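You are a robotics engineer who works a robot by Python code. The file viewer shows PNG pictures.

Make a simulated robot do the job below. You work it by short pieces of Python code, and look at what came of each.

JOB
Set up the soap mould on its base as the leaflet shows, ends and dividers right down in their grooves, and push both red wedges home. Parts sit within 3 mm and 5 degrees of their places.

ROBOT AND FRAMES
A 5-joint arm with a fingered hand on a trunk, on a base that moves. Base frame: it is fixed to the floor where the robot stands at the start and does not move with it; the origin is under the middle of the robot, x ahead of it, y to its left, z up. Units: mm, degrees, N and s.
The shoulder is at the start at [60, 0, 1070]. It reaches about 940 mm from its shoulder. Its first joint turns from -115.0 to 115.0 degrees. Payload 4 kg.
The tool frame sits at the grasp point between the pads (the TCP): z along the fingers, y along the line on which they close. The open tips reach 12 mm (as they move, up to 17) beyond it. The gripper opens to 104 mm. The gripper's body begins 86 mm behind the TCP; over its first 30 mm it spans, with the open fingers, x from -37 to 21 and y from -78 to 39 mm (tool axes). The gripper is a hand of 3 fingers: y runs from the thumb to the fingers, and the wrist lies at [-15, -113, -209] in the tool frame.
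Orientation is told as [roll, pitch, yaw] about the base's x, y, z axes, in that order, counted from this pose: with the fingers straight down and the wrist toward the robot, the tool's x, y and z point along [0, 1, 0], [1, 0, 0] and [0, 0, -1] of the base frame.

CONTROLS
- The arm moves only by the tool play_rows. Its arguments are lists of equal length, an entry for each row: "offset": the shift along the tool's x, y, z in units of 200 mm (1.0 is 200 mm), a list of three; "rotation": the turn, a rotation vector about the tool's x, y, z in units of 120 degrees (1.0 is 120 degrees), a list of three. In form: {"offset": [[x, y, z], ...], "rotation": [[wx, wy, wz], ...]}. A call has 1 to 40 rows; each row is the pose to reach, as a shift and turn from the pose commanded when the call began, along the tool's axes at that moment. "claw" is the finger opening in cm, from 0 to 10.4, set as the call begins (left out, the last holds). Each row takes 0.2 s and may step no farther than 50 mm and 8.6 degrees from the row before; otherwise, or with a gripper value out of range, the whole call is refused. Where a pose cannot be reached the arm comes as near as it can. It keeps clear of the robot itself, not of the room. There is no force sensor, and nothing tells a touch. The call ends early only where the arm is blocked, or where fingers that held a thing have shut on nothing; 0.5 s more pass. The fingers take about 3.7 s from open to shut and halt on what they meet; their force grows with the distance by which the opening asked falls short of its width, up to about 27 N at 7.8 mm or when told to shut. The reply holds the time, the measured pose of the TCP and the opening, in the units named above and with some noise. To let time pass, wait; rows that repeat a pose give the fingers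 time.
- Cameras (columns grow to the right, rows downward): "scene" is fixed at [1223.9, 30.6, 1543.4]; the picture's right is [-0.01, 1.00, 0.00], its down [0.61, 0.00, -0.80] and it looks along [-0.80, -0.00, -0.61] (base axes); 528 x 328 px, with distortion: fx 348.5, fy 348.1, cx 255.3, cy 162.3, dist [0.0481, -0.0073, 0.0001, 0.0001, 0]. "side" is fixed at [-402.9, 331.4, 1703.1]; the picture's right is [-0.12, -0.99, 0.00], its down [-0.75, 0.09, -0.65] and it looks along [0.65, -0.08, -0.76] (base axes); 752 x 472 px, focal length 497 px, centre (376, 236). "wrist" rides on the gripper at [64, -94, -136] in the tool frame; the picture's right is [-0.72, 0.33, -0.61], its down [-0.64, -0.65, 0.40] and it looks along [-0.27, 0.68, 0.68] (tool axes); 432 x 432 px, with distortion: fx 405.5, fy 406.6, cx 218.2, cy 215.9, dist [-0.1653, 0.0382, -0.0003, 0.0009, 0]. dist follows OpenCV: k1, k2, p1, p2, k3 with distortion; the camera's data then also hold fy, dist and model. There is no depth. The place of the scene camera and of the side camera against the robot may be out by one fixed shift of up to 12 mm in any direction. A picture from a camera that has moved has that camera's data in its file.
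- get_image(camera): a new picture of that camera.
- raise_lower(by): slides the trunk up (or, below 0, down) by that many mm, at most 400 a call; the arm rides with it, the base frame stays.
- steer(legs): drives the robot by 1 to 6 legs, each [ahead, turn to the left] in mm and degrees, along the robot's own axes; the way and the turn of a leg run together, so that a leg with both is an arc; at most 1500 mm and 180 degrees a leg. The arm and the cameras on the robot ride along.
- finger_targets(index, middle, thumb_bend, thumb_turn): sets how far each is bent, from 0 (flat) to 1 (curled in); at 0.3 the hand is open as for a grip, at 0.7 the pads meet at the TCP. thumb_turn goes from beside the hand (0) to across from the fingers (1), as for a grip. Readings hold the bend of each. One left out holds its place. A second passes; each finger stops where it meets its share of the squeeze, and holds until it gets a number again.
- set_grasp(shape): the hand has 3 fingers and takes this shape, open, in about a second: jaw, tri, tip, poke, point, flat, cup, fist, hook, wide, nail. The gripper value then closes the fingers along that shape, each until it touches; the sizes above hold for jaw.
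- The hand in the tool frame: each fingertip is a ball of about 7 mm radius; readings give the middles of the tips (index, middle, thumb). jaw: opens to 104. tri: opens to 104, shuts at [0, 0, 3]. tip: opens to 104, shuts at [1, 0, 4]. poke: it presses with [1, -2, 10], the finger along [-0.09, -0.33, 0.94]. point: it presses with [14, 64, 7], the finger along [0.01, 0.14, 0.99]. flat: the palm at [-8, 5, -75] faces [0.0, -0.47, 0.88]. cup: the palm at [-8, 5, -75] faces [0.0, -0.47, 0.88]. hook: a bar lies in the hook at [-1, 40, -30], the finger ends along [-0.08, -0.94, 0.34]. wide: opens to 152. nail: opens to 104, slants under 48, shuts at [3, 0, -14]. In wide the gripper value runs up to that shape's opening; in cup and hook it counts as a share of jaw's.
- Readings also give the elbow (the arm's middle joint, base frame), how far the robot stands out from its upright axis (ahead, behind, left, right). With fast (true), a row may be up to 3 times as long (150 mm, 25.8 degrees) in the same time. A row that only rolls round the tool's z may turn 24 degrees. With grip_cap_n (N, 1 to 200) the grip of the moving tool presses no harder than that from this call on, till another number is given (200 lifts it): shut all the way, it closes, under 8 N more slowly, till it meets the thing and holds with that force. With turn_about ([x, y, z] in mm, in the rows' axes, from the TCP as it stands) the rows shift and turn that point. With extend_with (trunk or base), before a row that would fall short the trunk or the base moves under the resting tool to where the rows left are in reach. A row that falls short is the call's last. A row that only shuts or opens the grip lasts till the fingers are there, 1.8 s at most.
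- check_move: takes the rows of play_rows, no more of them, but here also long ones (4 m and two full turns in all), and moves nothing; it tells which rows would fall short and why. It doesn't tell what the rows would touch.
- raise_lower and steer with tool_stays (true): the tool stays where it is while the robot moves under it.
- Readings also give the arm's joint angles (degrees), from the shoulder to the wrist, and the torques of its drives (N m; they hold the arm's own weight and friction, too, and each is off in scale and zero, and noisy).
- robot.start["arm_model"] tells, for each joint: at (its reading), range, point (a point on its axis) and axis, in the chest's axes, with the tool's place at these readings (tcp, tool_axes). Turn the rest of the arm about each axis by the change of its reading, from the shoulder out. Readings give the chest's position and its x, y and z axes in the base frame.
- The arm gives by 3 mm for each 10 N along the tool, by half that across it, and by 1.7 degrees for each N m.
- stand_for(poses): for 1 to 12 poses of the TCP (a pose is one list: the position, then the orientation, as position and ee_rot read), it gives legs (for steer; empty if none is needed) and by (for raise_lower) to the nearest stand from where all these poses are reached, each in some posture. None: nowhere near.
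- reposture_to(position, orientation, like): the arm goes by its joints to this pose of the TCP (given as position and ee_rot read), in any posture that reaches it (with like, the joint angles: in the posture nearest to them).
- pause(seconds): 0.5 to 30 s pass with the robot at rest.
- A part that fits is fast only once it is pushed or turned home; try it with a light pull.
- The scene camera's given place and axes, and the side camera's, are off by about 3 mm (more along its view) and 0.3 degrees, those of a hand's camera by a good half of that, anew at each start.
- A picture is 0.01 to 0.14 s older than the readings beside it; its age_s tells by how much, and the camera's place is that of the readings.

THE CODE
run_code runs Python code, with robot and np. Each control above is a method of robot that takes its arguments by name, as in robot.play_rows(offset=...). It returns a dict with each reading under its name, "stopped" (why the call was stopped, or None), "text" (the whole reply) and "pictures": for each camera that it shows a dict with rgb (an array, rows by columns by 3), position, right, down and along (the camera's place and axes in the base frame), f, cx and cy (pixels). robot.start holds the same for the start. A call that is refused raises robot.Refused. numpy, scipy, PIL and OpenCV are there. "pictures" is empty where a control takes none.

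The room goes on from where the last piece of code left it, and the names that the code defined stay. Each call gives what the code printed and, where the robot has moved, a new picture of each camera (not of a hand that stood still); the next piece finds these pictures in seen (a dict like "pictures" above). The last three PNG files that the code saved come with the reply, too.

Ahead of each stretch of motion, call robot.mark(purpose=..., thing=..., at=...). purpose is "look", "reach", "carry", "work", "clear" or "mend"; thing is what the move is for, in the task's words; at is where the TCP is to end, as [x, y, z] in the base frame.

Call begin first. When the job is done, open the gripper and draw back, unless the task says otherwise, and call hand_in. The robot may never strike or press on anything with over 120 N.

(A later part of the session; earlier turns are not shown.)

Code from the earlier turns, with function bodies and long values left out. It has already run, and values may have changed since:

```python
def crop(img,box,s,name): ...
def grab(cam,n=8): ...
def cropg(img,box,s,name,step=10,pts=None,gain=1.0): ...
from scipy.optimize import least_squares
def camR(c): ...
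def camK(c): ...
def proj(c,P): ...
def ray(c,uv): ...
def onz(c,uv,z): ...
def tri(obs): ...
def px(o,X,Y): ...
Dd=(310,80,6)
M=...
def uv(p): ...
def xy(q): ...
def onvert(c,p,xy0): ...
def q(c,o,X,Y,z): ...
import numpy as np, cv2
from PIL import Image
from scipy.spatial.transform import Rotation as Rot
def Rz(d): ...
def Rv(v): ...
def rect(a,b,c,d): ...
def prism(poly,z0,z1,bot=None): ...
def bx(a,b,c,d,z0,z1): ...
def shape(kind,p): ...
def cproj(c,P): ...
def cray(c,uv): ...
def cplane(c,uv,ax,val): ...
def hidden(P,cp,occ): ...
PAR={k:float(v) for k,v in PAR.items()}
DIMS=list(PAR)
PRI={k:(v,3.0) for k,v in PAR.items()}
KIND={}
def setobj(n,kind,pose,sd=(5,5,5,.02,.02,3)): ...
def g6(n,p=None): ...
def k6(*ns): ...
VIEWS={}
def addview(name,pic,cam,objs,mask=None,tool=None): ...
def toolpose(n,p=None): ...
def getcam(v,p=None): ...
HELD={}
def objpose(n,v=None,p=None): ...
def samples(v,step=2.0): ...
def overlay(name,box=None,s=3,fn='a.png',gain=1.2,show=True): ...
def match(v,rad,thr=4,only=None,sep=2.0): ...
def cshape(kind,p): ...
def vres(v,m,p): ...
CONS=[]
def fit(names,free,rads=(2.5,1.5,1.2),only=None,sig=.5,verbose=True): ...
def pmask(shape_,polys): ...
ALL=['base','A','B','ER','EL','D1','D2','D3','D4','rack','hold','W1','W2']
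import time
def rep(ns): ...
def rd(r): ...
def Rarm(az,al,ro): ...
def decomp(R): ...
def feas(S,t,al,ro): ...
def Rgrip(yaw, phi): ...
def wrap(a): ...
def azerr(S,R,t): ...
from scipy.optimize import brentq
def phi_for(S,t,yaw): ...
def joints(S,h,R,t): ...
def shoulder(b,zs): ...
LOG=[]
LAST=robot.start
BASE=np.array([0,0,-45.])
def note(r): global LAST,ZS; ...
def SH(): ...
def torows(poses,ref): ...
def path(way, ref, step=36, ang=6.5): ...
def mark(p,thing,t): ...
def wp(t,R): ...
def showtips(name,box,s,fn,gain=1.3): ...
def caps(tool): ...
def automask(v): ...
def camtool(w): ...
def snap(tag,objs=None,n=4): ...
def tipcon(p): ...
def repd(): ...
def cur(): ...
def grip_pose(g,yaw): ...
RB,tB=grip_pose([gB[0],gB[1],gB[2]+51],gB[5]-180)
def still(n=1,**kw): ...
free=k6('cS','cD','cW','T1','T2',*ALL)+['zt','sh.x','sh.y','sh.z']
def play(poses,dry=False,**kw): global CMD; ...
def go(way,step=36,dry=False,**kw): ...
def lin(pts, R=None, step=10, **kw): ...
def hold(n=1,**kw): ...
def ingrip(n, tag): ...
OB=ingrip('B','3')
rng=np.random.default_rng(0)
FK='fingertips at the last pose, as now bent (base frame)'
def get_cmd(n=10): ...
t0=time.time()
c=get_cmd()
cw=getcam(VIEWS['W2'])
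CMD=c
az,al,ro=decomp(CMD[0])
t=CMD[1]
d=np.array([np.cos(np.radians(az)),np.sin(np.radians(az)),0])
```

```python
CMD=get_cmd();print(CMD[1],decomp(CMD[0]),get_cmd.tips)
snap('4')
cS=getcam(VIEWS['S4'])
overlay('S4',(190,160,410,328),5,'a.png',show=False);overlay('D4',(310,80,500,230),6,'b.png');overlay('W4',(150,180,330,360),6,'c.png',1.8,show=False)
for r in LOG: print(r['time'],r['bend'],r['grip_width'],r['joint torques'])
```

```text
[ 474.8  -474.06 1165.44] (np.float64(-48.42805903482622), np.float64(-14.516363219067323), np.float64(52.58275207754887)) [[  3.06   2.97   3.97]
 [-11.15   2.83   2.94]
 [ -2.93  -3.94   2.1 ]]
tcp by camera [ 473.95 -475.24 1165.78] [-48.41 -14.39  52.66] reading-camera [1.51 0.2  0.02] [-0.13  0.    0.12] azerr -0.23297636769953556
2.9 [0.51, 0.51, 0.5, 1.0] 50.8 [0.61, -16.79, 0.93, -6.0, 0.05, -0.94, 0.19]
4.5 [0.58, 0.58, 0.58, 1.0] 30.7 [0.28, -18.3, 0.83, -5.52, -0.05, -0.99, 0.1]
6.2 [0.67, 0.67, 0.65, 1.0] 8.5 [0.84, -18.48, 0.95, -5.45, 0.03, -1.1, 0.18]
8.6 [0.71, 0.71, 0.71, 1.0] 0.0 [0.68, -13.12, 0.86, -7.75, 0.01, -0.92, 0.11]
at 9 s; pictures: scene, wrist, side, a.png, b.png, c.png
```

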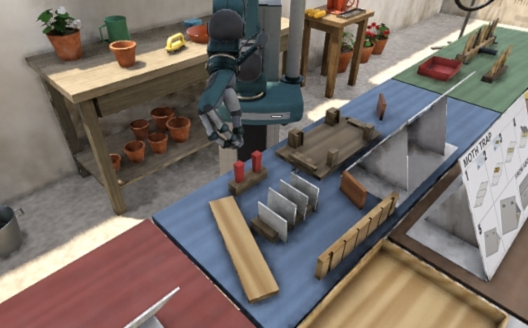

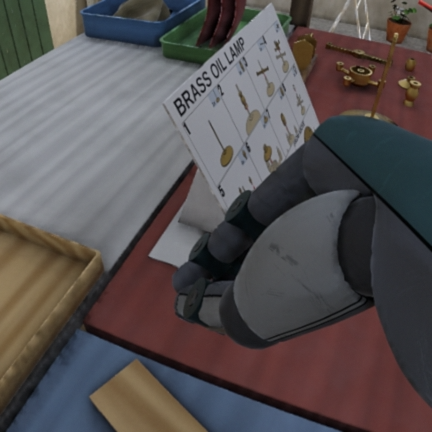

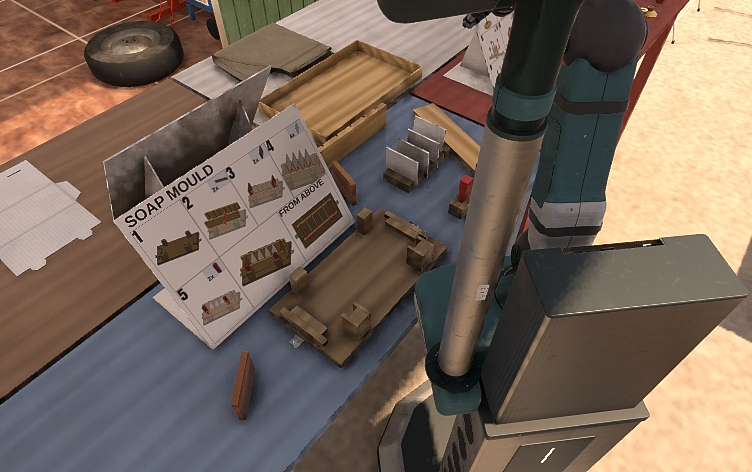

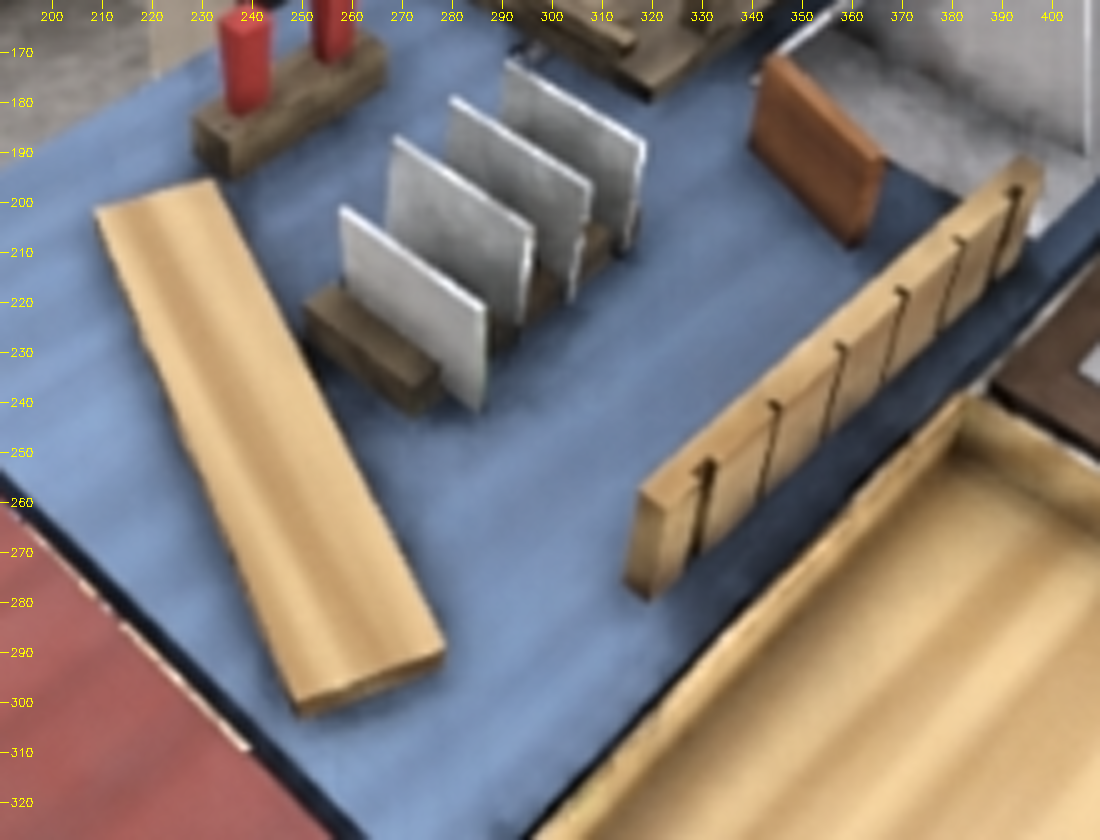

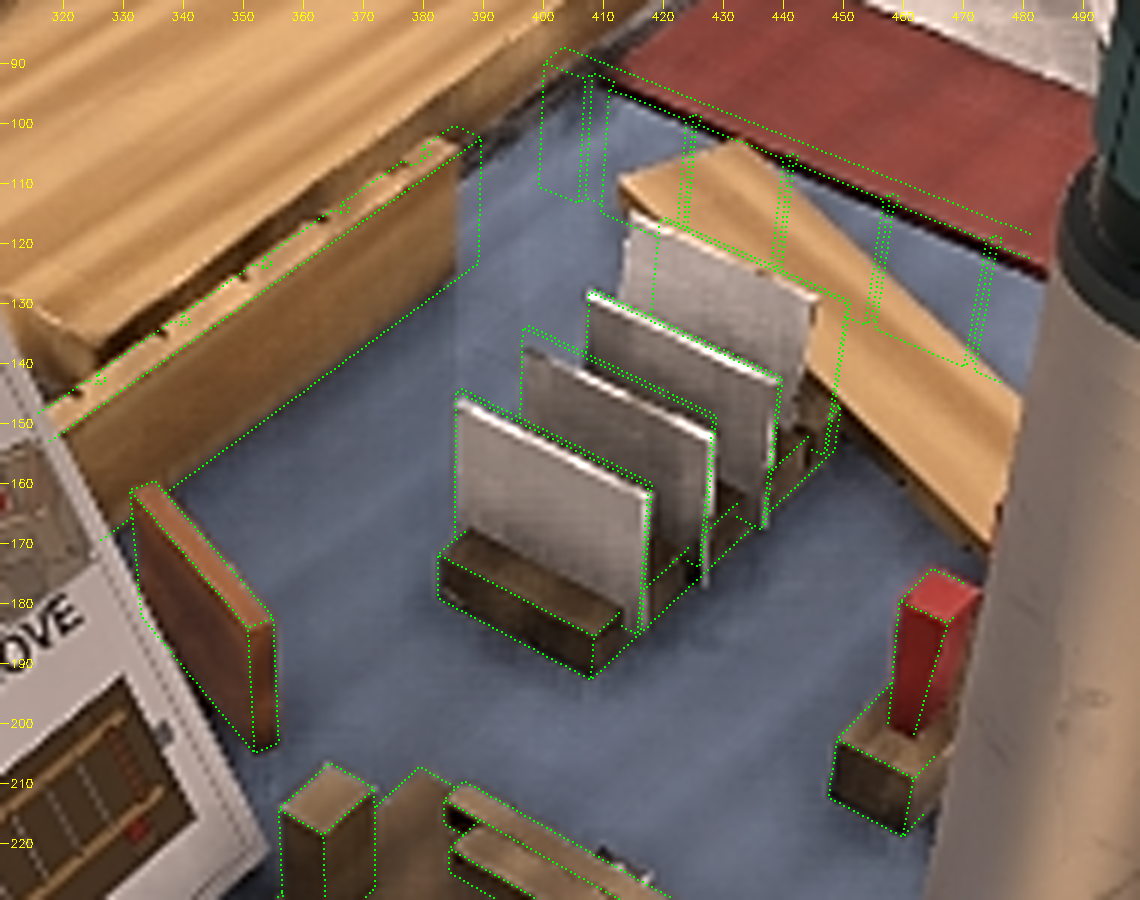

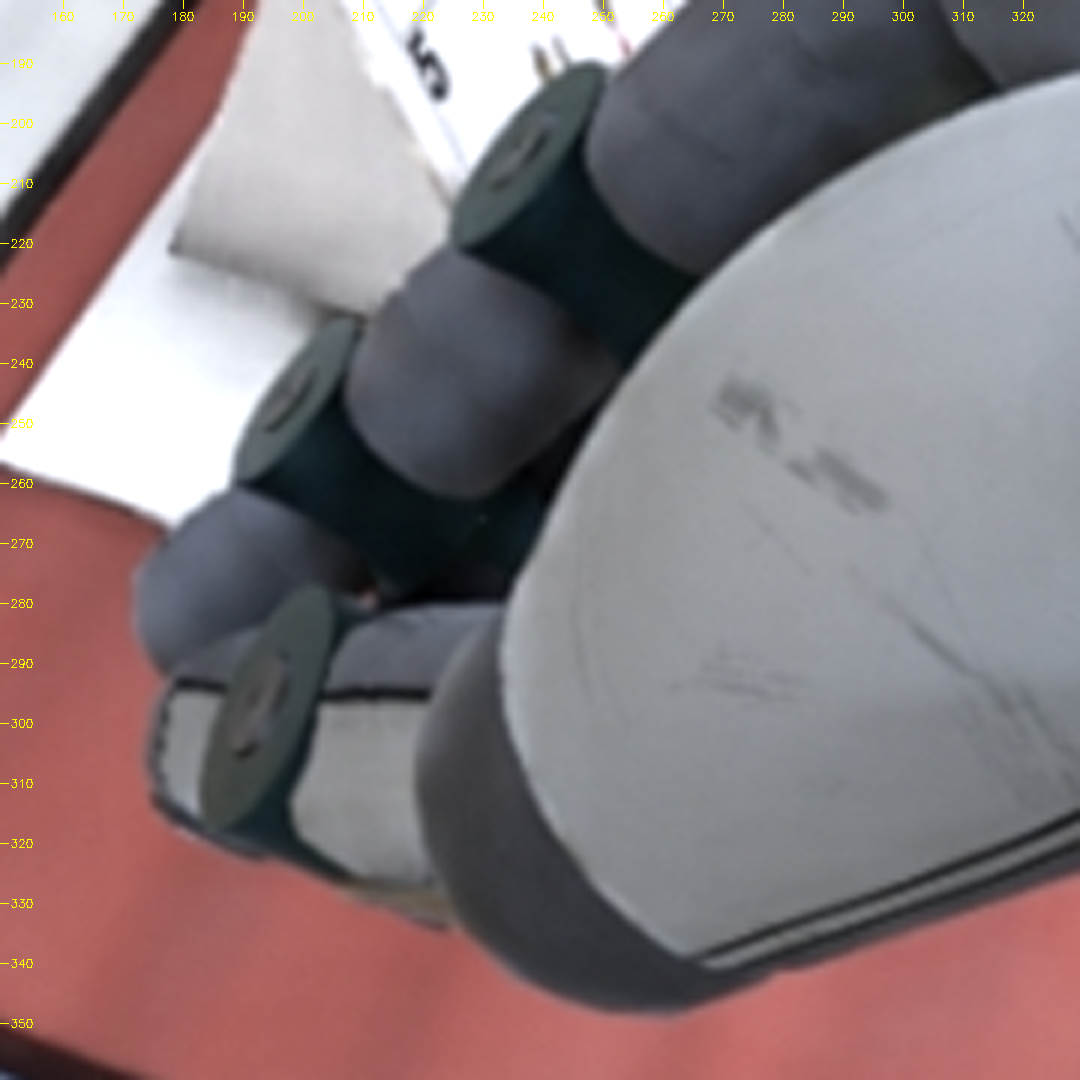

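```python
ims=[]
for n in ('W2','W3'):
    showtips(n,(140,210,260,380),5,'a.png',1.9);ims.append(np.array(Image.open('a.png')))
Image.fromarray(np.hstack(ims)).save('a.png')
ims=[]
for n in ('S2','S3'):
    showtips(n,(205,195,275,275),8,'b.png',1.3);ims.append(np.array(Image.open('b.png')))
row1=np.hstack(ims);ims=[]
for n in ('D2','D3'):
    showtips(n,(425,75,495,140),8,'b.png',1.6);ims.append(np.array(Image.open('b.png')))
Image.fromarray(np.vstack([row1,np.hstack(ims)])).save('b.png')
showtips('W4',(150,180,330,360),5,'c.png',1.8)
R,t=toolpose('T3');Ro,to=objpose('Bh',VIEWS['W3']);print('wall bottom middle in tool',R.T@(to-t),R.T@Ro)
o=(190,160,5)
print([cplane(cS,px(o,*p),2,857.3) for p in [(94,211),(214,179),(445,648),(297,705)]])
```

```text
W2 [203.05 245.43]
W2 [228.76 266.47]
W2 [175.74 332.49]
W3 [190.64 266.34]
W3 [221.03 284.54]
W3 [182.25 316.31]
S2 [233.72 253.8 ]
S2 [229.75 253.4 ]
S2 [246.36 241.36]
S3 [238.56 250.31]
S3 [233.63 250.3 ]
S3 [244.2  243.75]
D2 [452.9  107.99]
D2 [456.72 112.78]
D2 [445.92 117.61]
D3 [449.92 110.17]
D3 [454.43 114.65]
D3 [447.13 116.07]
W4 [192.71 281.25]
W4 [215.66 301.31]
W4 [199.32 299.61]
wall bottom middle in tool [-33.69  -2.71  41.83] [[ 0.01 -0.78  0.62]
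 [-1.   -0.    0.  ]
 [-0.   -0.62 -0.78]]
[array([ 295.68, -431.64,  857.3 ]), array([ 323.1 , -366.29,  857.3 ]), array([ 616.6 , -491.82,  857.3 ]), array([ 590.74, -556.24,  857.3 ])]
at 9 s; pictures: a.png, b.png, c.png
```

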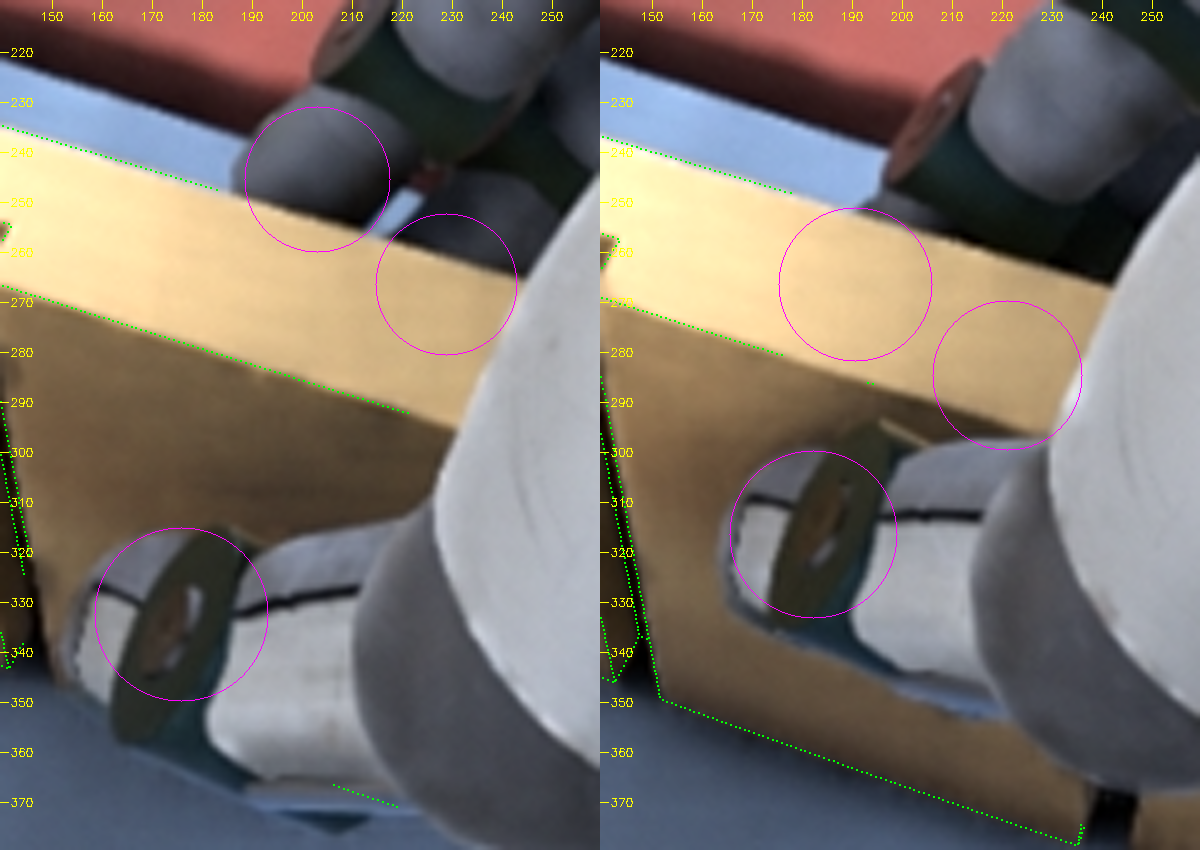

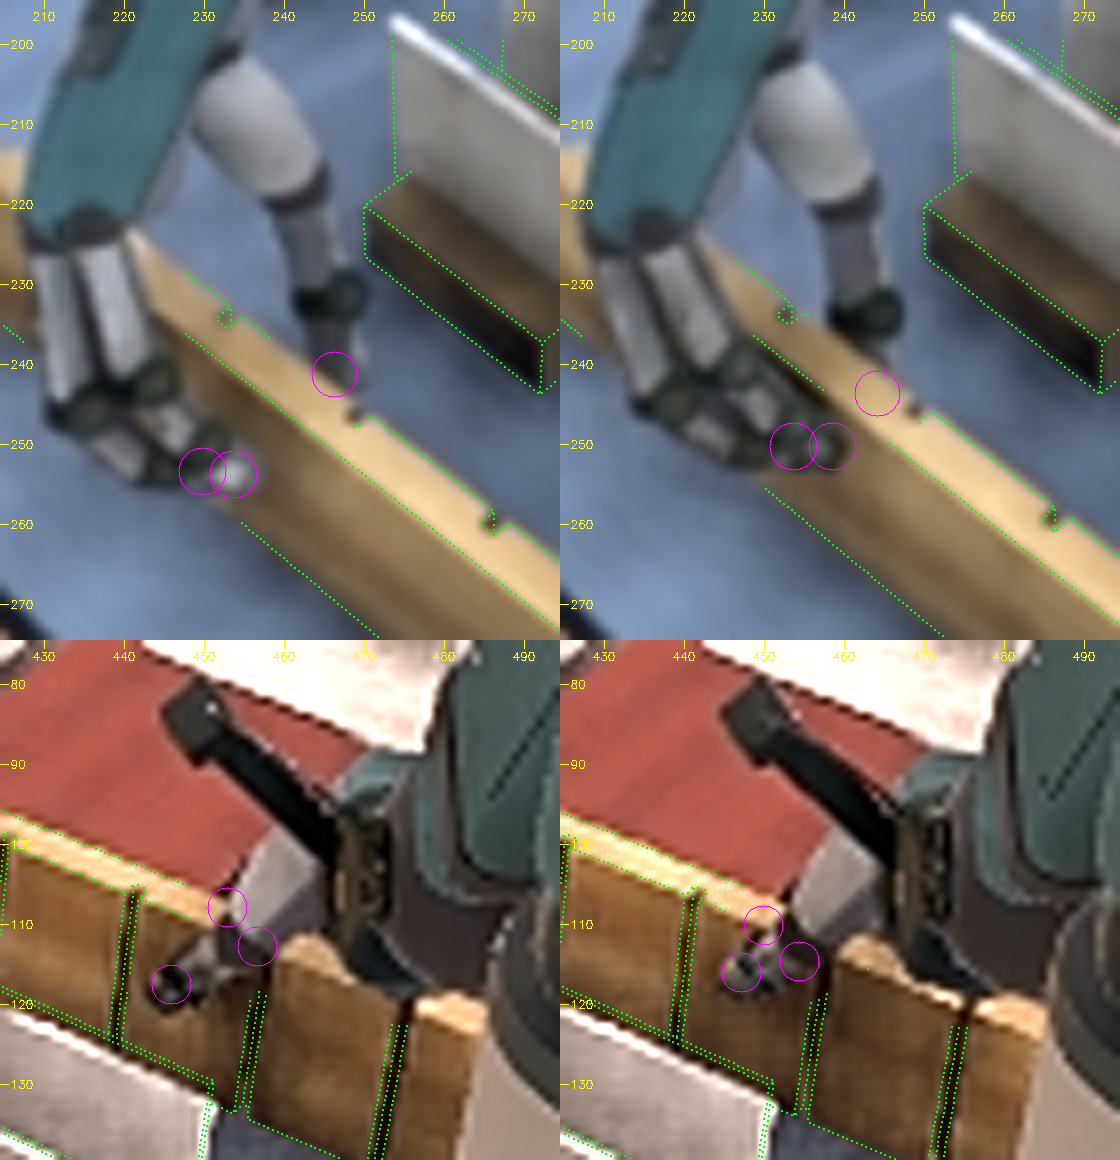

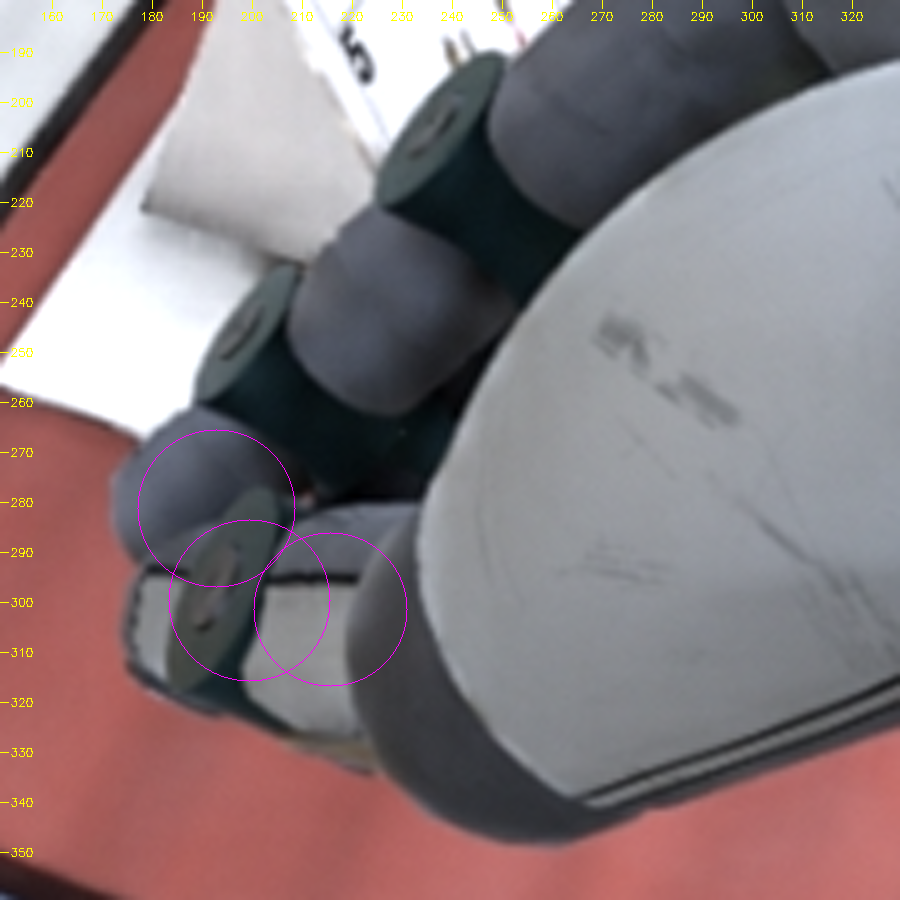

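```python
def reobj(old,new,pose=None,sd=(30,30,30,.02,.02,10)):
    setobj(new,KIND[old],g6(old) if pose is None else pose,sd);ALL[ALL.index(old)]=new
def refresh(tag,objs=None):
    for k in 'WSD': VIEWS[k+tag]['objs']=list(objs or ALL)+['leaf']
# flat B: groove side (+x) down, its z axis points along heading c
n=np.array([np.cos(np.radians(67)),np.sin(np.radians(67)),0])
reobj('B','Bf',[*(np.array([456.5,-461.5,849.3])-34.6*n),0,90,67],(30,30,2,.5,.5,10))
reobj('A','A2',g6('A')+[2,12,0,0,0,0]);PRI['A2.z']=(PAR['zt'],.05)
# dividers: start anew from their top edges
cD=getcam(VIEWS['D4'])
def tri2(a,b):
    A=np.zeros((3,3));bb=np.zeros(3)
    for c,x in ((cS,a),(cD,b)):
        v=cray(c,x);M_=np.eye(3)-np.outer(v,v);A+=M_;bb+=M_@c['p']
    return np.linalg.solve(A,bb)
M['d4 a']=(px(o,341,206),px(Dd,817,302));M['d4 b']=(px(o,487,308),px(Dd,628,214))
for i in (1,2,3,4):
    a,b=tri2(*M['d%d a'%i]),tri2(*M['d%d b'%i]);print(i,a,b,g6('D%d'%i))
    reobj('D%d'%i,'d%d'%i,[*((a+b)/2-[0,0,80]),0,0,0],(3,1.5,1,3,.02,1))
CONS[:]=[];refresh('4')
fit(['S4','D4','W4'],k6('Bf','A2'),rads=(3,2,1.2),only=['Bf','A2']);rep(['Bf','A2','rack','hold','base','ER','W1','W2'])
overlay('S4',(190,160,410,328),5,'a.png');overlay('D4',(370,90,480,200),10,'b.png')
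# table edges
c1,c2,c4=[getcam(VIEWS[k]) for k in ('W1','W2','W4')]
print('blue corner',cplane(c1,(37,237.3),2,841.3),cplane(c2,(11,180.5),2,841.3),'red corner',cplane(c1,(44,229.5),2,841.3),cplane(c2,(24,172),2,841.3),cplane(c4,(84,322),2,841.3))
print('near corner',cplane(cS,(152,216),2,841.3),cplane(cD,(552,157),2,841.3),'red',cplane(cS,(147,218.5),2,841.3),cplane(cD,(553.5,154.5),2,841.3))
overlay('S4',(240,160,330,250),12,'c.png',show=False)
```

```text
1 [ 425.61 -237.51  930.9 ] [ 521.36 -237.7   931.09] [ 472.26 -236.92  858.33   -0.84    0.     -0.05]
2 [ 425.7  -282.01  930.38] [ 522.06 -282.8   931.22] [ 475.41 -286.34  858.33   -0.82    0.      0.02]
3 [ 427.3  -327.44  930.67] [ 521.34 -328.5   931.17] [ 467.79 -322.23  858.33   -0.52    0.     -0.06]
4 [ 442.54 -383.31  929.63] [ 539.95 -383.49  930.62] [ 473.32 -379.02  858.33    1.35   -0.     -0.  ]
{'S4': (192, 0.12), 'D4': (169, 0.12), 'W4': (83, 0.15)}
Bf [ 442.49 -492.57  849.25    0.14   90.22   66.98]
A2 [ 656.94 -240.78  841.27    0.     -0.     -1.6 ]
rack [ 474.03 -309.56  841.27    0.      0.     -0.11]
hold [ 303.88 -286.62  841.27   -0.     -0.      0.19]
base [365.91  59.02 858.44   0.     0.    -0.22]
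ER [ 559.04 -120.48  841.27    0.     -0.    -19.94]
W1 [ 303.33 -251.58  937.77   -0.14    2.76   -0.35]
W2 [ 290.76 -311.83  925.42   -0.06    0.55   -0.52]
blue corner [ 684.77 -566.33  841.3 ] [ 686.31 -564.9   841.3 ] red corner [ 684.88 -577.05  841.3 ] [ 683.7 -577.7  841.3] [ 683.78 -578.19  841.3 ]
near corner [ 218.22 -566.25  841.3 ] [ 212.84 -562.95  841.3 ] red [ 216.89 -580.72  841.3 ] [ 214.12 -574.89  841.3 ]
at 9 s; pictures: a.png, b.png, c.png
```

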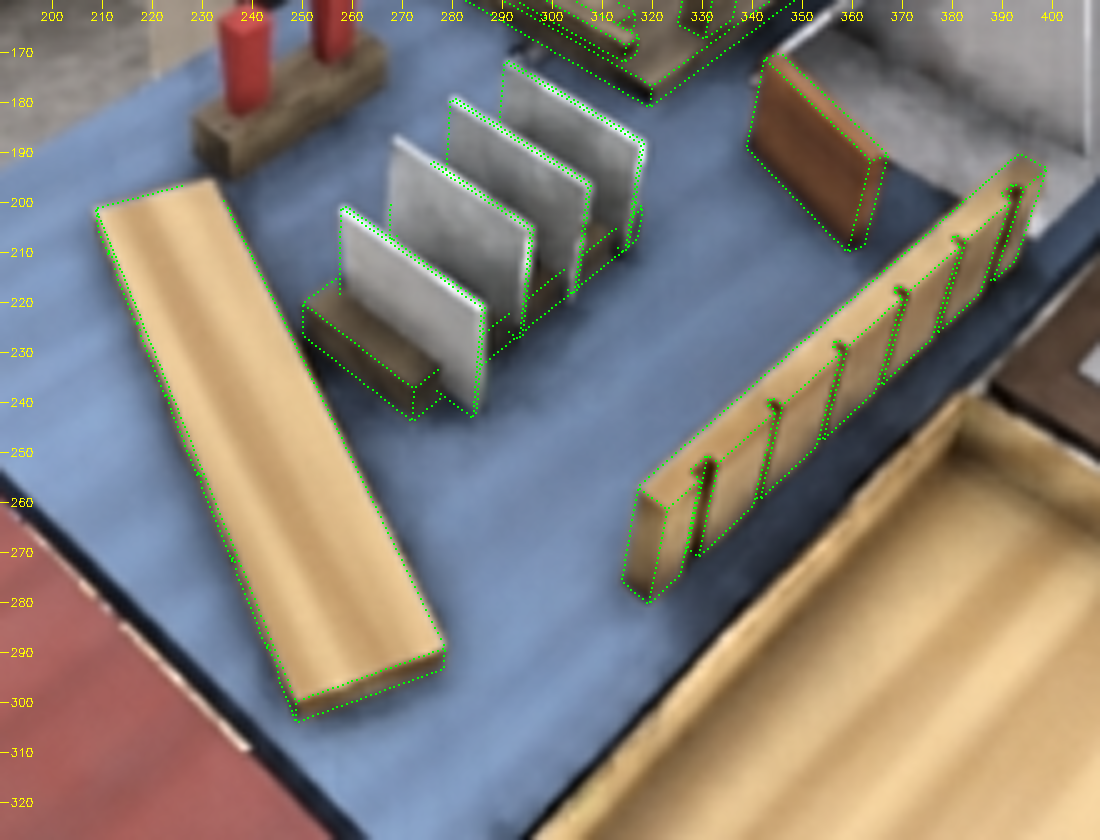

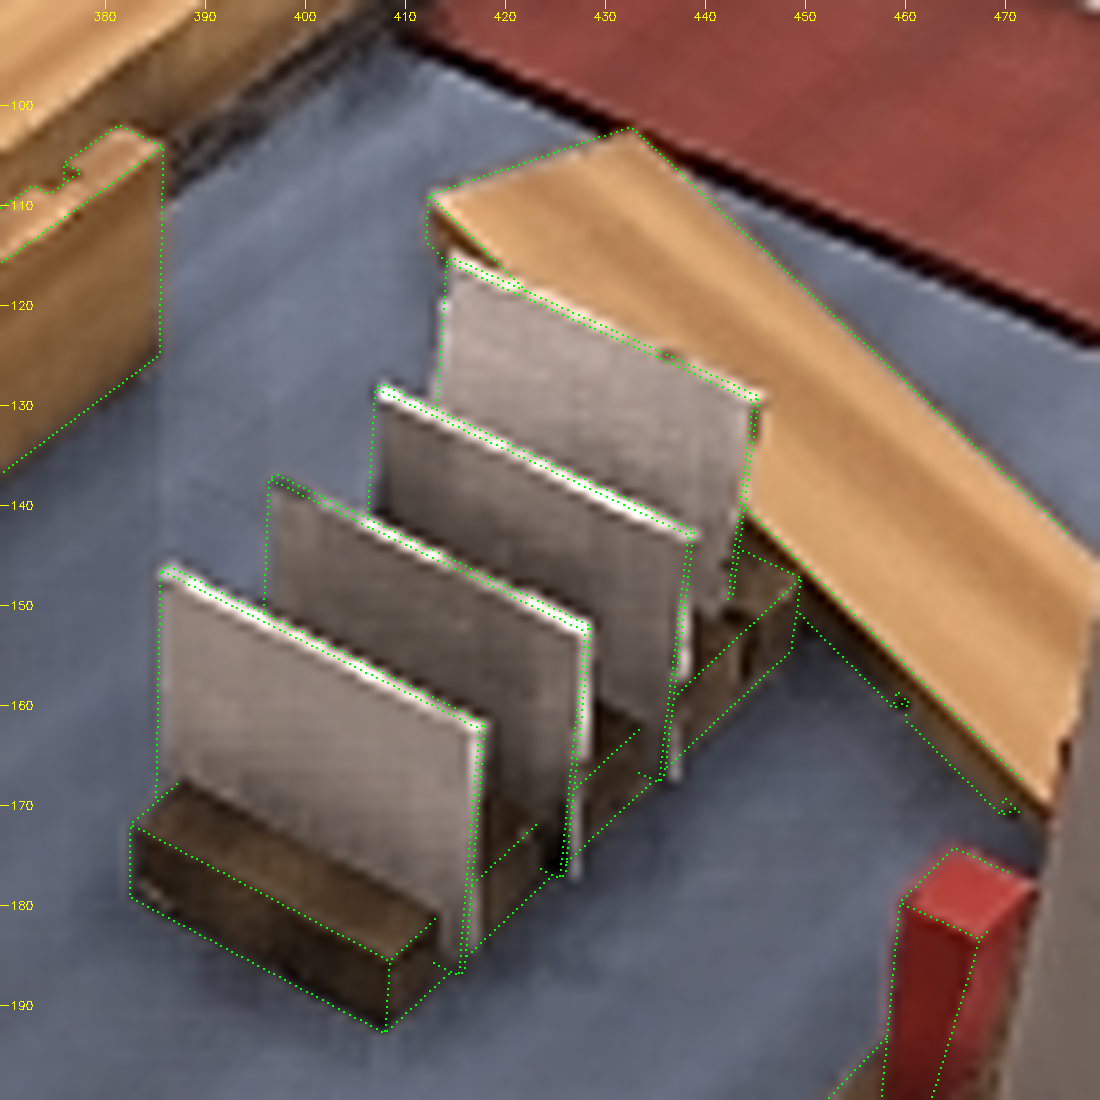

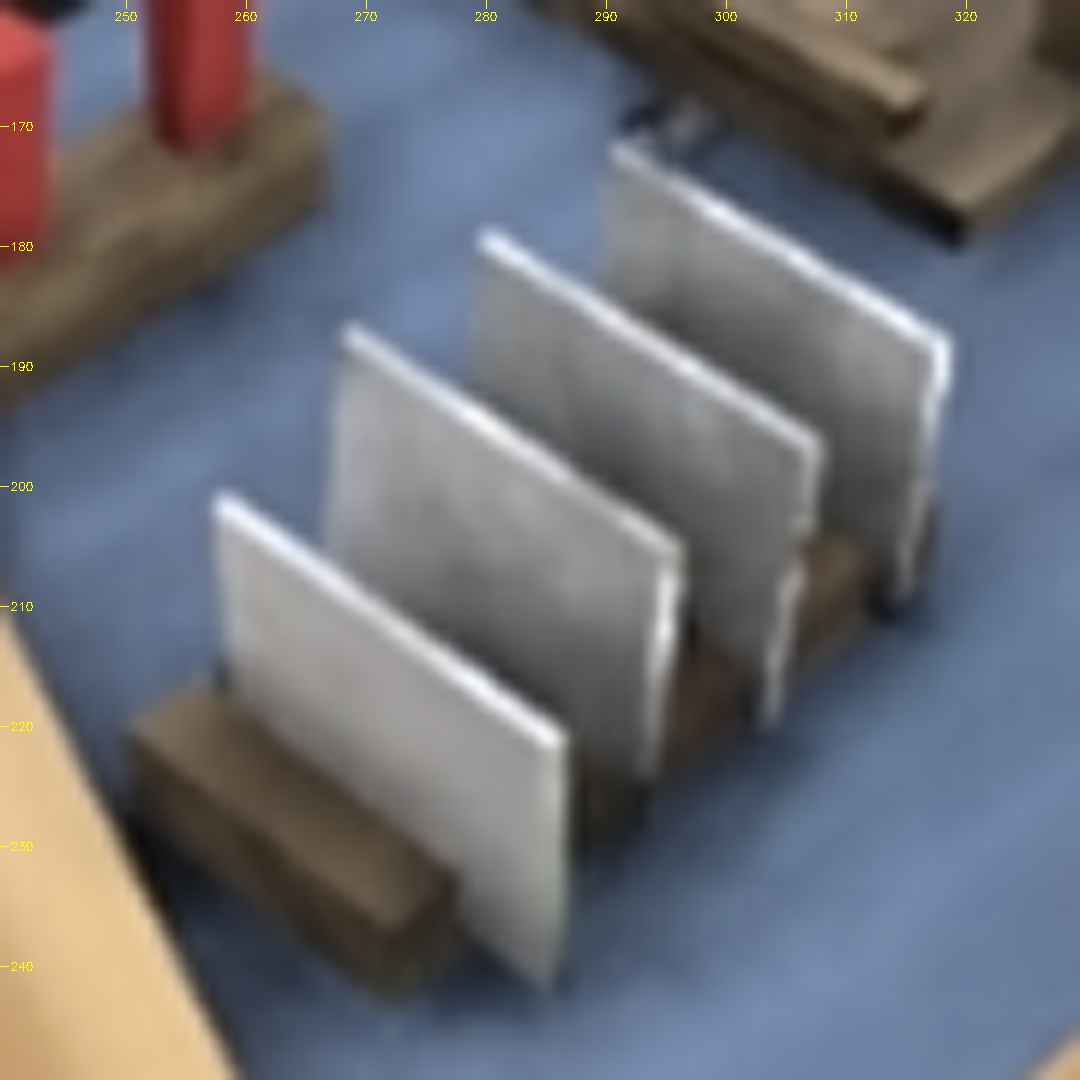

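```python
gx,gy=np.meshgrid(np.linspace(-152,152,20),np.linspace(-29,29,6));GU=np.c_[gx.ravel(),gy.ravel()]
def R2(a): a=np.radians(a);return np.array([[np.cos(a),-np.sin(a)],[np.sin(a),np.cos(a)]])
def simpush(c,a,cp,bias,a_end,G=GU):
    c=np.array(c,float);cp=np.array(cp,float);out=[];sg=np.sign(cp[1])
    while a<a_end:
        d=R2(bias)@np.array([0,-sg])
        def tq(w):
            r=G-cp;v=d+w*np.c_[-r[:,1],r[:,0]];v/=np.linalg.norm(v,axis=1)[:,None];return (r[:,0]*v[:,1]-r[:,1]*v[:,0]).sum()
        w=brentq(tq,-.05,.05);out.append([*c,a,*(c+R2(a)@(cp+[0,sg*7.5]))])
        c=c+R2(a)@(d+w*np.array([cp[1],-cp[0]]));a+=np.degrees(w)
    return np.array(out)
Ro,to=objpose('Bf');cB=(to+Ro@[0,0,34.6]);print(cB)
for bias in (0,15,30):
    o_=simpush(cB[:2],-23,(-135,34.6),bias,32);print(bias,len(o_));print(o_[::40],o_[-1])
for zs in (1200,1250,1280):
    S=shoulder(BASE,zs)
    for t_,al in (([355,-352,852],-20),([340,-550,852],-20)): print(zs,joints(S,-45,feas(S,t_,al,0),np.array(t_)))
    for t_,yw in (([388,59,884],0),([455,-515,853],-58)):
        f=phi_for(S,t_,yw);print(zs,f,joints(S,-45,Rgrip(yw,f),np.array(t_)))
```

```text
[ 456.07 -460.74  849.11]
0 213
[[ 456.07 -460.74  -23.    348.25 -369.24]
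 [ 457.23 -477.46  -12.63  334.7  -406.86]
 [ 461.38 -493.69   -2.26  328.14 -446.3 ]
 [ 468.38 -508.91    8.11  328.79 -486.28]
 [ 478.01 -522.62   18.48  336.63 -525.49]
 [ 489.95 -534.38   28.85  351.4  -562.65]] [ 493.93 -537.46   31.96  357.11 -573.21]
15 228
[[ 456.07 -460.74  -23.    348.25 -369.24]
 [ 466.44 -480.88  -13.34  344.8  -408.76]
 [ 480.04 -498.98   -3.68  348.02 -448.3 ]
 [ 496.49 -514.55    5.98  357.84 -486.74]
 [ 515.32 -527.14   15.64  373.97 -522.98]
 [ 535.99 -536.39   25.3   395.94 -556.01]] [ 550.69 -540.61   31.82  413.78 -576.  ]
30 272
[[ 456.07 -460.74  -23.    348.25 -369.24]
 [ 474.51 -483.54  -14.89  354.87 -408.16]
 [ 495.99 -503.51   -6.79  366.91 -445.75]
 [ 520.06 -520.24    1.32  384.13 -481.26]
 [ 546.26 -533.42    9.43  406.19 -514.  ]
 [ 574.05 -542.77   17.53  432.64 -543.3 ]
 [ 602.88 -548.11   25.64  462.96 -568.57]] [ 625.58 -549.42   31.92  488.73 -585.07]
1200 [  1.68  54.97 137.15 -69.12   0.   323.35]
1200 [ 16.08  57.51 111.61 -46.12  -0.   451.96]
1200 9.638284470553101 [-57.53  38.06 148.11 -44.22  15.76 262.91]
1200 5.505176007892392 [  5.74  57.3   93.77  -8.42   9.1  528.9 ]
1250 [  1.68  64.77 131.18 -72.95   0.   355.07]
1250 [ 16.08  65.66 106.51 -49.17  -0.   475.17]
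1250 9.638284470553101 [-57.53  49.63 143.64 -51.34  15.76 287.84]
1250 5.505176007892392 [  5.74  64.43  89.82 -11.6    9.1  544.3 ]
1280 [  1.68  70.32 127.14 -74.46   0.   376.02]
1280 [ 16.08  70.57 102.9  -50.47  -0.   491.02]
1280 9.638284470553101 [-57.53  56.11 140.39 -54.55  15.76 305.75]
1280 5.505176007892392 [  5.74  68.88  86.83 -13.06   9.1  555.49]
at 9 s; pictures: none, as the robot has not moved
```

```python
o_=simpush(cB[:2],-23,(-128,34.6),-8,32);print(o_[::40],o_[-1])
p0=o_[0,3:5]+11*n[:2]
mark('mend','fallen side of the mould',[*p0,855])
note(robot.set_grasp(shape='poke'));print(LAST['fingertips'])
go([(np.array([*(p0+[35,-35]),1000.]),5,15)])
note(robot.raise_lower(by=190,tool_stays=True))
CMD=get_cmd();print(CMD[1],np.array(decomp(CMD[0])),get_cmd.tips)
go([(np.array([*p0,930.]),15,0),(np.array([*p0,856.]),15,0)],step=25)
snap('5')
showtips('S5',(190,130,310,260),7,'a.png');showtips('W5',(0,0,432,432),2,'b.png')
```

```text
[[ 456.07 -460.74  -23.    354.69 -371.98]
 [ 452.23 -475.8   -12.22  336.05 -407.56]
 [ 451.28 -491.31   -1.45  324.39 -446.  ]
 [ 453.25 -506.73    9.33  320.12 -485.94]
 [ 458.07 -521.5    20.11  323.4  -525.98]
 [ 465.56 -535.12   30.89  334.1  -564.69]] [ 466.45 -536.4    31.96  335.57 -568.44]
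t=10.2 stopped: None tcp [ 475.25 -474.68 1166.  ] az/al/roll [-48.35 -14.48  52.55] w 0.0 base [2.47 0.21] -44.7 chest [  -0.92    0.64 1070.2 ]
   tips [[2.4, 4.1, 3.5], [-8.8, -4.0, -40.4], [11.5, 2.1, -38.0]] q [3.4, 8.0, 0.0, 101.2, 0.0, 19.2, 52.6] tq [0.59, -13.06, 1.27, -7.26, -0.07, -0.78, 0.05]
[[2.4, 4.1, 3.5], [-8.8, -4.0, -40.4], [11.5, 2.1, -38.0]]
t=12.5 stopped: None tcp [ 393.72 -397.68 1000.5 ] az/al/roll [-47.87   4.76  15.05] w 0.0 base [2.47 0.21] -44.7 chest [  -0.92    0.64 1070.2 ]
   tips [[2.8, -0.4, 2.9], [-8.5, -4.2, -46.4], [6.4, -3.8, -41.5]] q [3.0, 9.4, 0.0, 117.5, 0.0, 20.9, 15.0] tq [0.68, -11.96, 1.53, -6.85, 0.0, -0.58, 0.1]
{"joints allow a turn about the tool's z of": [0.0, 0.0]}
   actual-cmd [-2.2   0.61  0.08] [-0.1  -0.13 -0.09] read-cmd [-0.27 -0.83  0.5 ]
t=14.8 stopped: None tcp [ 394.71 -396.4   999.5 ] az/al/roll [-47.97   4.76  15.05] w 0.0 base [2.47 0.21] -44.7 chest [   0.07    0.21 1080.4 ]
   tips [[2.8, -0.4, 2.9], [-8.5, -4.2, -46.4], [6.4, -3.8, -41.5]] q [3.0, 10.5, 0.0, 118.2, 0.0, 19.1, 15.0] tq [0.9, -13.26, 0.92, -6.38, -0.01, -0.54, 0.18]
{'out of reach, approached as far as the arm can': 'row 1'}
[ 393.78 -396.85  999.69] [-47.97   4.85  15.06] [[  2.99   0.1    2.94]
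 [ -8.94  -3.99 -46.94]
 [  6.03  -3.07 -41.02]]
t=17.1 stopped: None tcp [ 358.36 -362.04  855.9 ] az/al/roll [-46.89  15.1    0.26] w 0.0 base [2.47 0.21] -44.7 chest [  -0.07    0.49 1084.7 ]
   tips [[2.8, 1.3, 2.6], [-8.5, -4.2, -46.4], [6.4, -3.8, -41.5]] q [2.2, 26.0, 0.0, 123.5, 0.0, 8.6, 0.0] tq [0.58, -14.97, 1.03, -4.53, -0.05, -0.51, 0.12]
{"joints allow a turn about the tool's z of": [0.0, 0.0]}
   actual-cmd [-0.48  1.45  0.01] [ 0.04  0.09 -0.03] read-cmd [-0.63 -0.19 -0.1 ]
tcp by camera [ 358.51 -360.4   856.01] [-47.31  15.09  -0.11] reading-camera [-0.15 -1.64 -0.11] [ 0.1  -0.09  0.08] azerr 0.25908424531124297
S5 [243.22 201.7 ]
S5 [238.57 190.52]
S5 [244.08 191.8 ]
W5 [191.9  283.64]
W5 [287.61 274.29]
W5 [249.87 252.59]
at 17 s; pictures: scene, wrist, side, a.png, b.png
```

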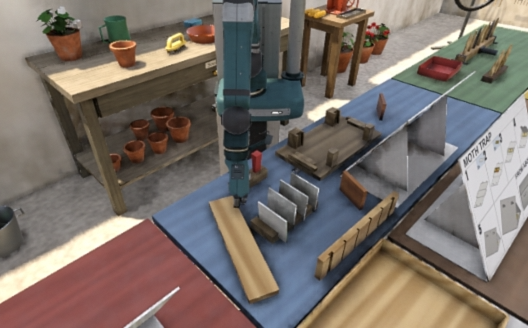

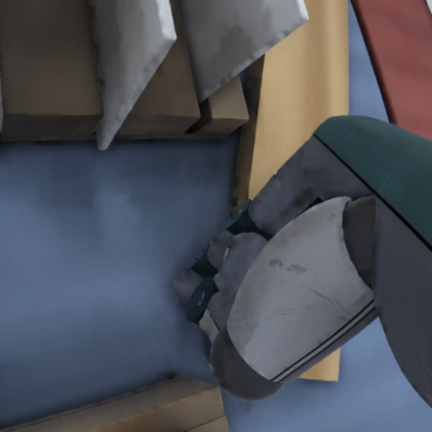

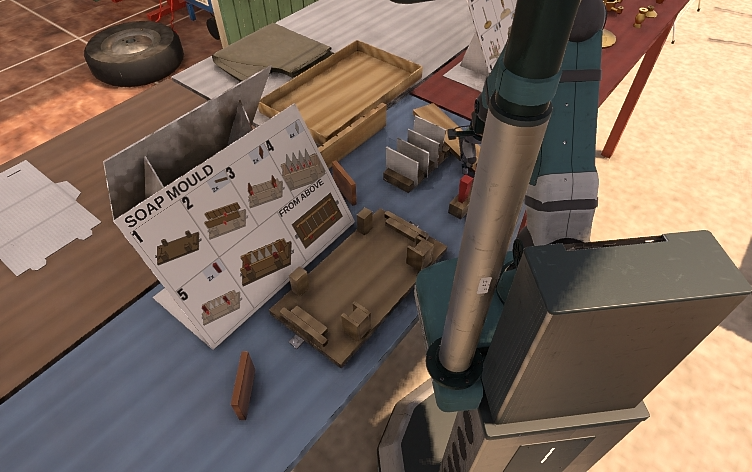

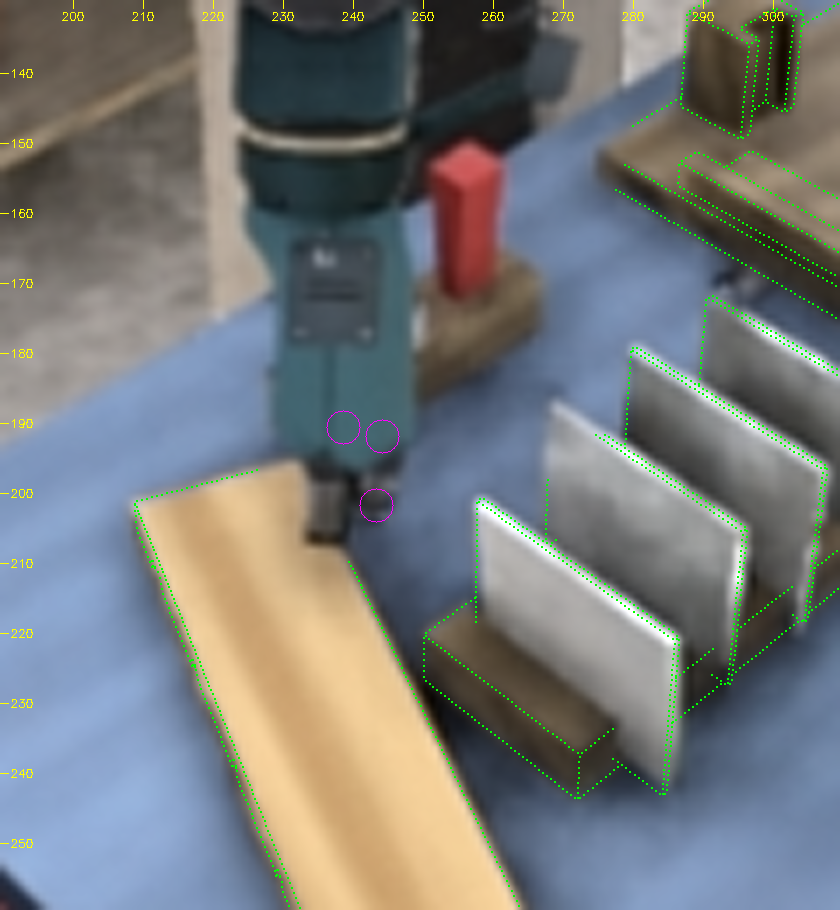

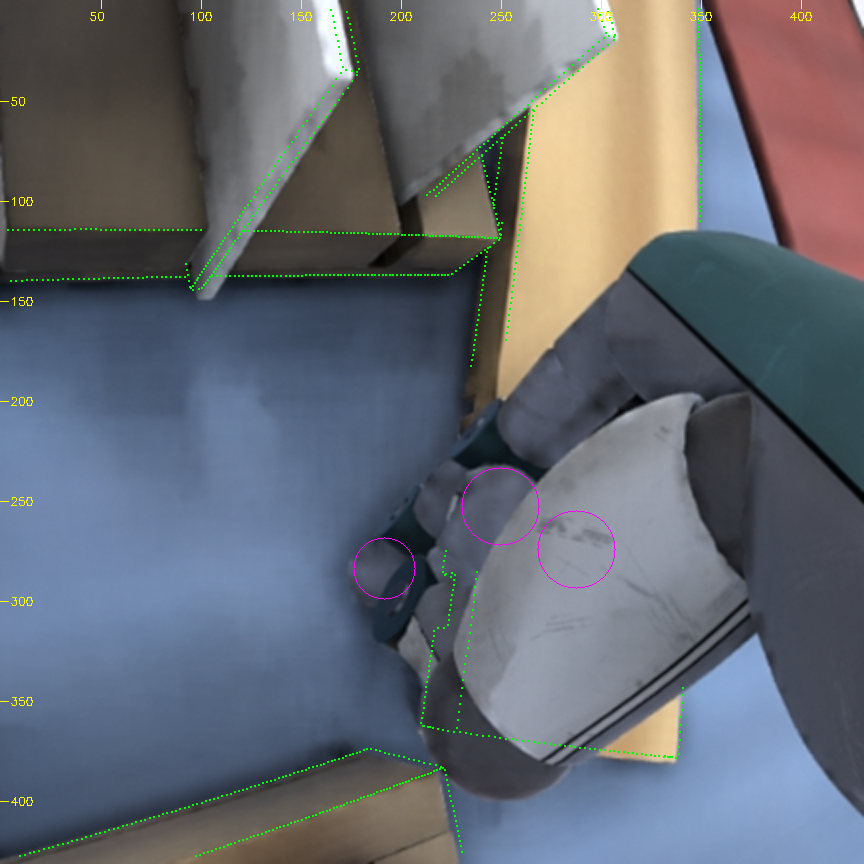

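```python
mark('mend','fallen side of the mould',[*o_[130,3:5],853.5])
off=np.array([-2,-2])
go([(np.array([*(o_[i,3:5]+off),z]),al,0) for i,z,al in ((0,855,8),(30,854,0),(65,853.5,-8),(100,853.5,-12),(130,853.5,-14))],step=12)
snap('6')
def flatpose(c,a): return [c[0]+34.6*np.sin(np.radians(a)),c[1]-34.6*np.cos(np.radians(a)),849.2,0,90,a+90]
reobj('Bf','Bf2',flatpose(o_[130,:2],o_[130,2]),(30,30,.3,.1,.1,10));refresh('6')
overlay('S6',(170,170,330,328),6,'a.png')
```

```text
t=20.3 stopped: None tcp [ 318.13 -497.03  853.7 ] az/al/roll [-60.4 -13.8   0. ] w 0.0 base [2.47 0.21] -44.7 chest [  -0.14    0.57 1084.7 ]
   tips [[3.1, -0.4, 3.1], [-8.5, -4.2, -46.4], [6.4, -3.8, -41.5]] q [15.4, 32.8, 0.0, 127.3, 0.0, -30.9, 0.0] tq [1.2, -15.51, 1.43, -4.11, 0.04, -0.85, 0.13]
{"joints allow a turn about the tool's z of": [0.0, 0.0]}
   actual-cmd [-1.62  2.59  1.33] [ 0.23  0.23 -0.19] read-cmd [-0.1   0.97  0.2 ]
tcp by camera [ 316.61 -495.41  854.83] [-60.68 -13.69  -0.11] reading-camera [ 1.52 -1.61 -1.13] [-0.06 -0.13  0.22] azerr 0.3532880524698214
at 20 s; pictures: scene, wrist, side, a.png
```

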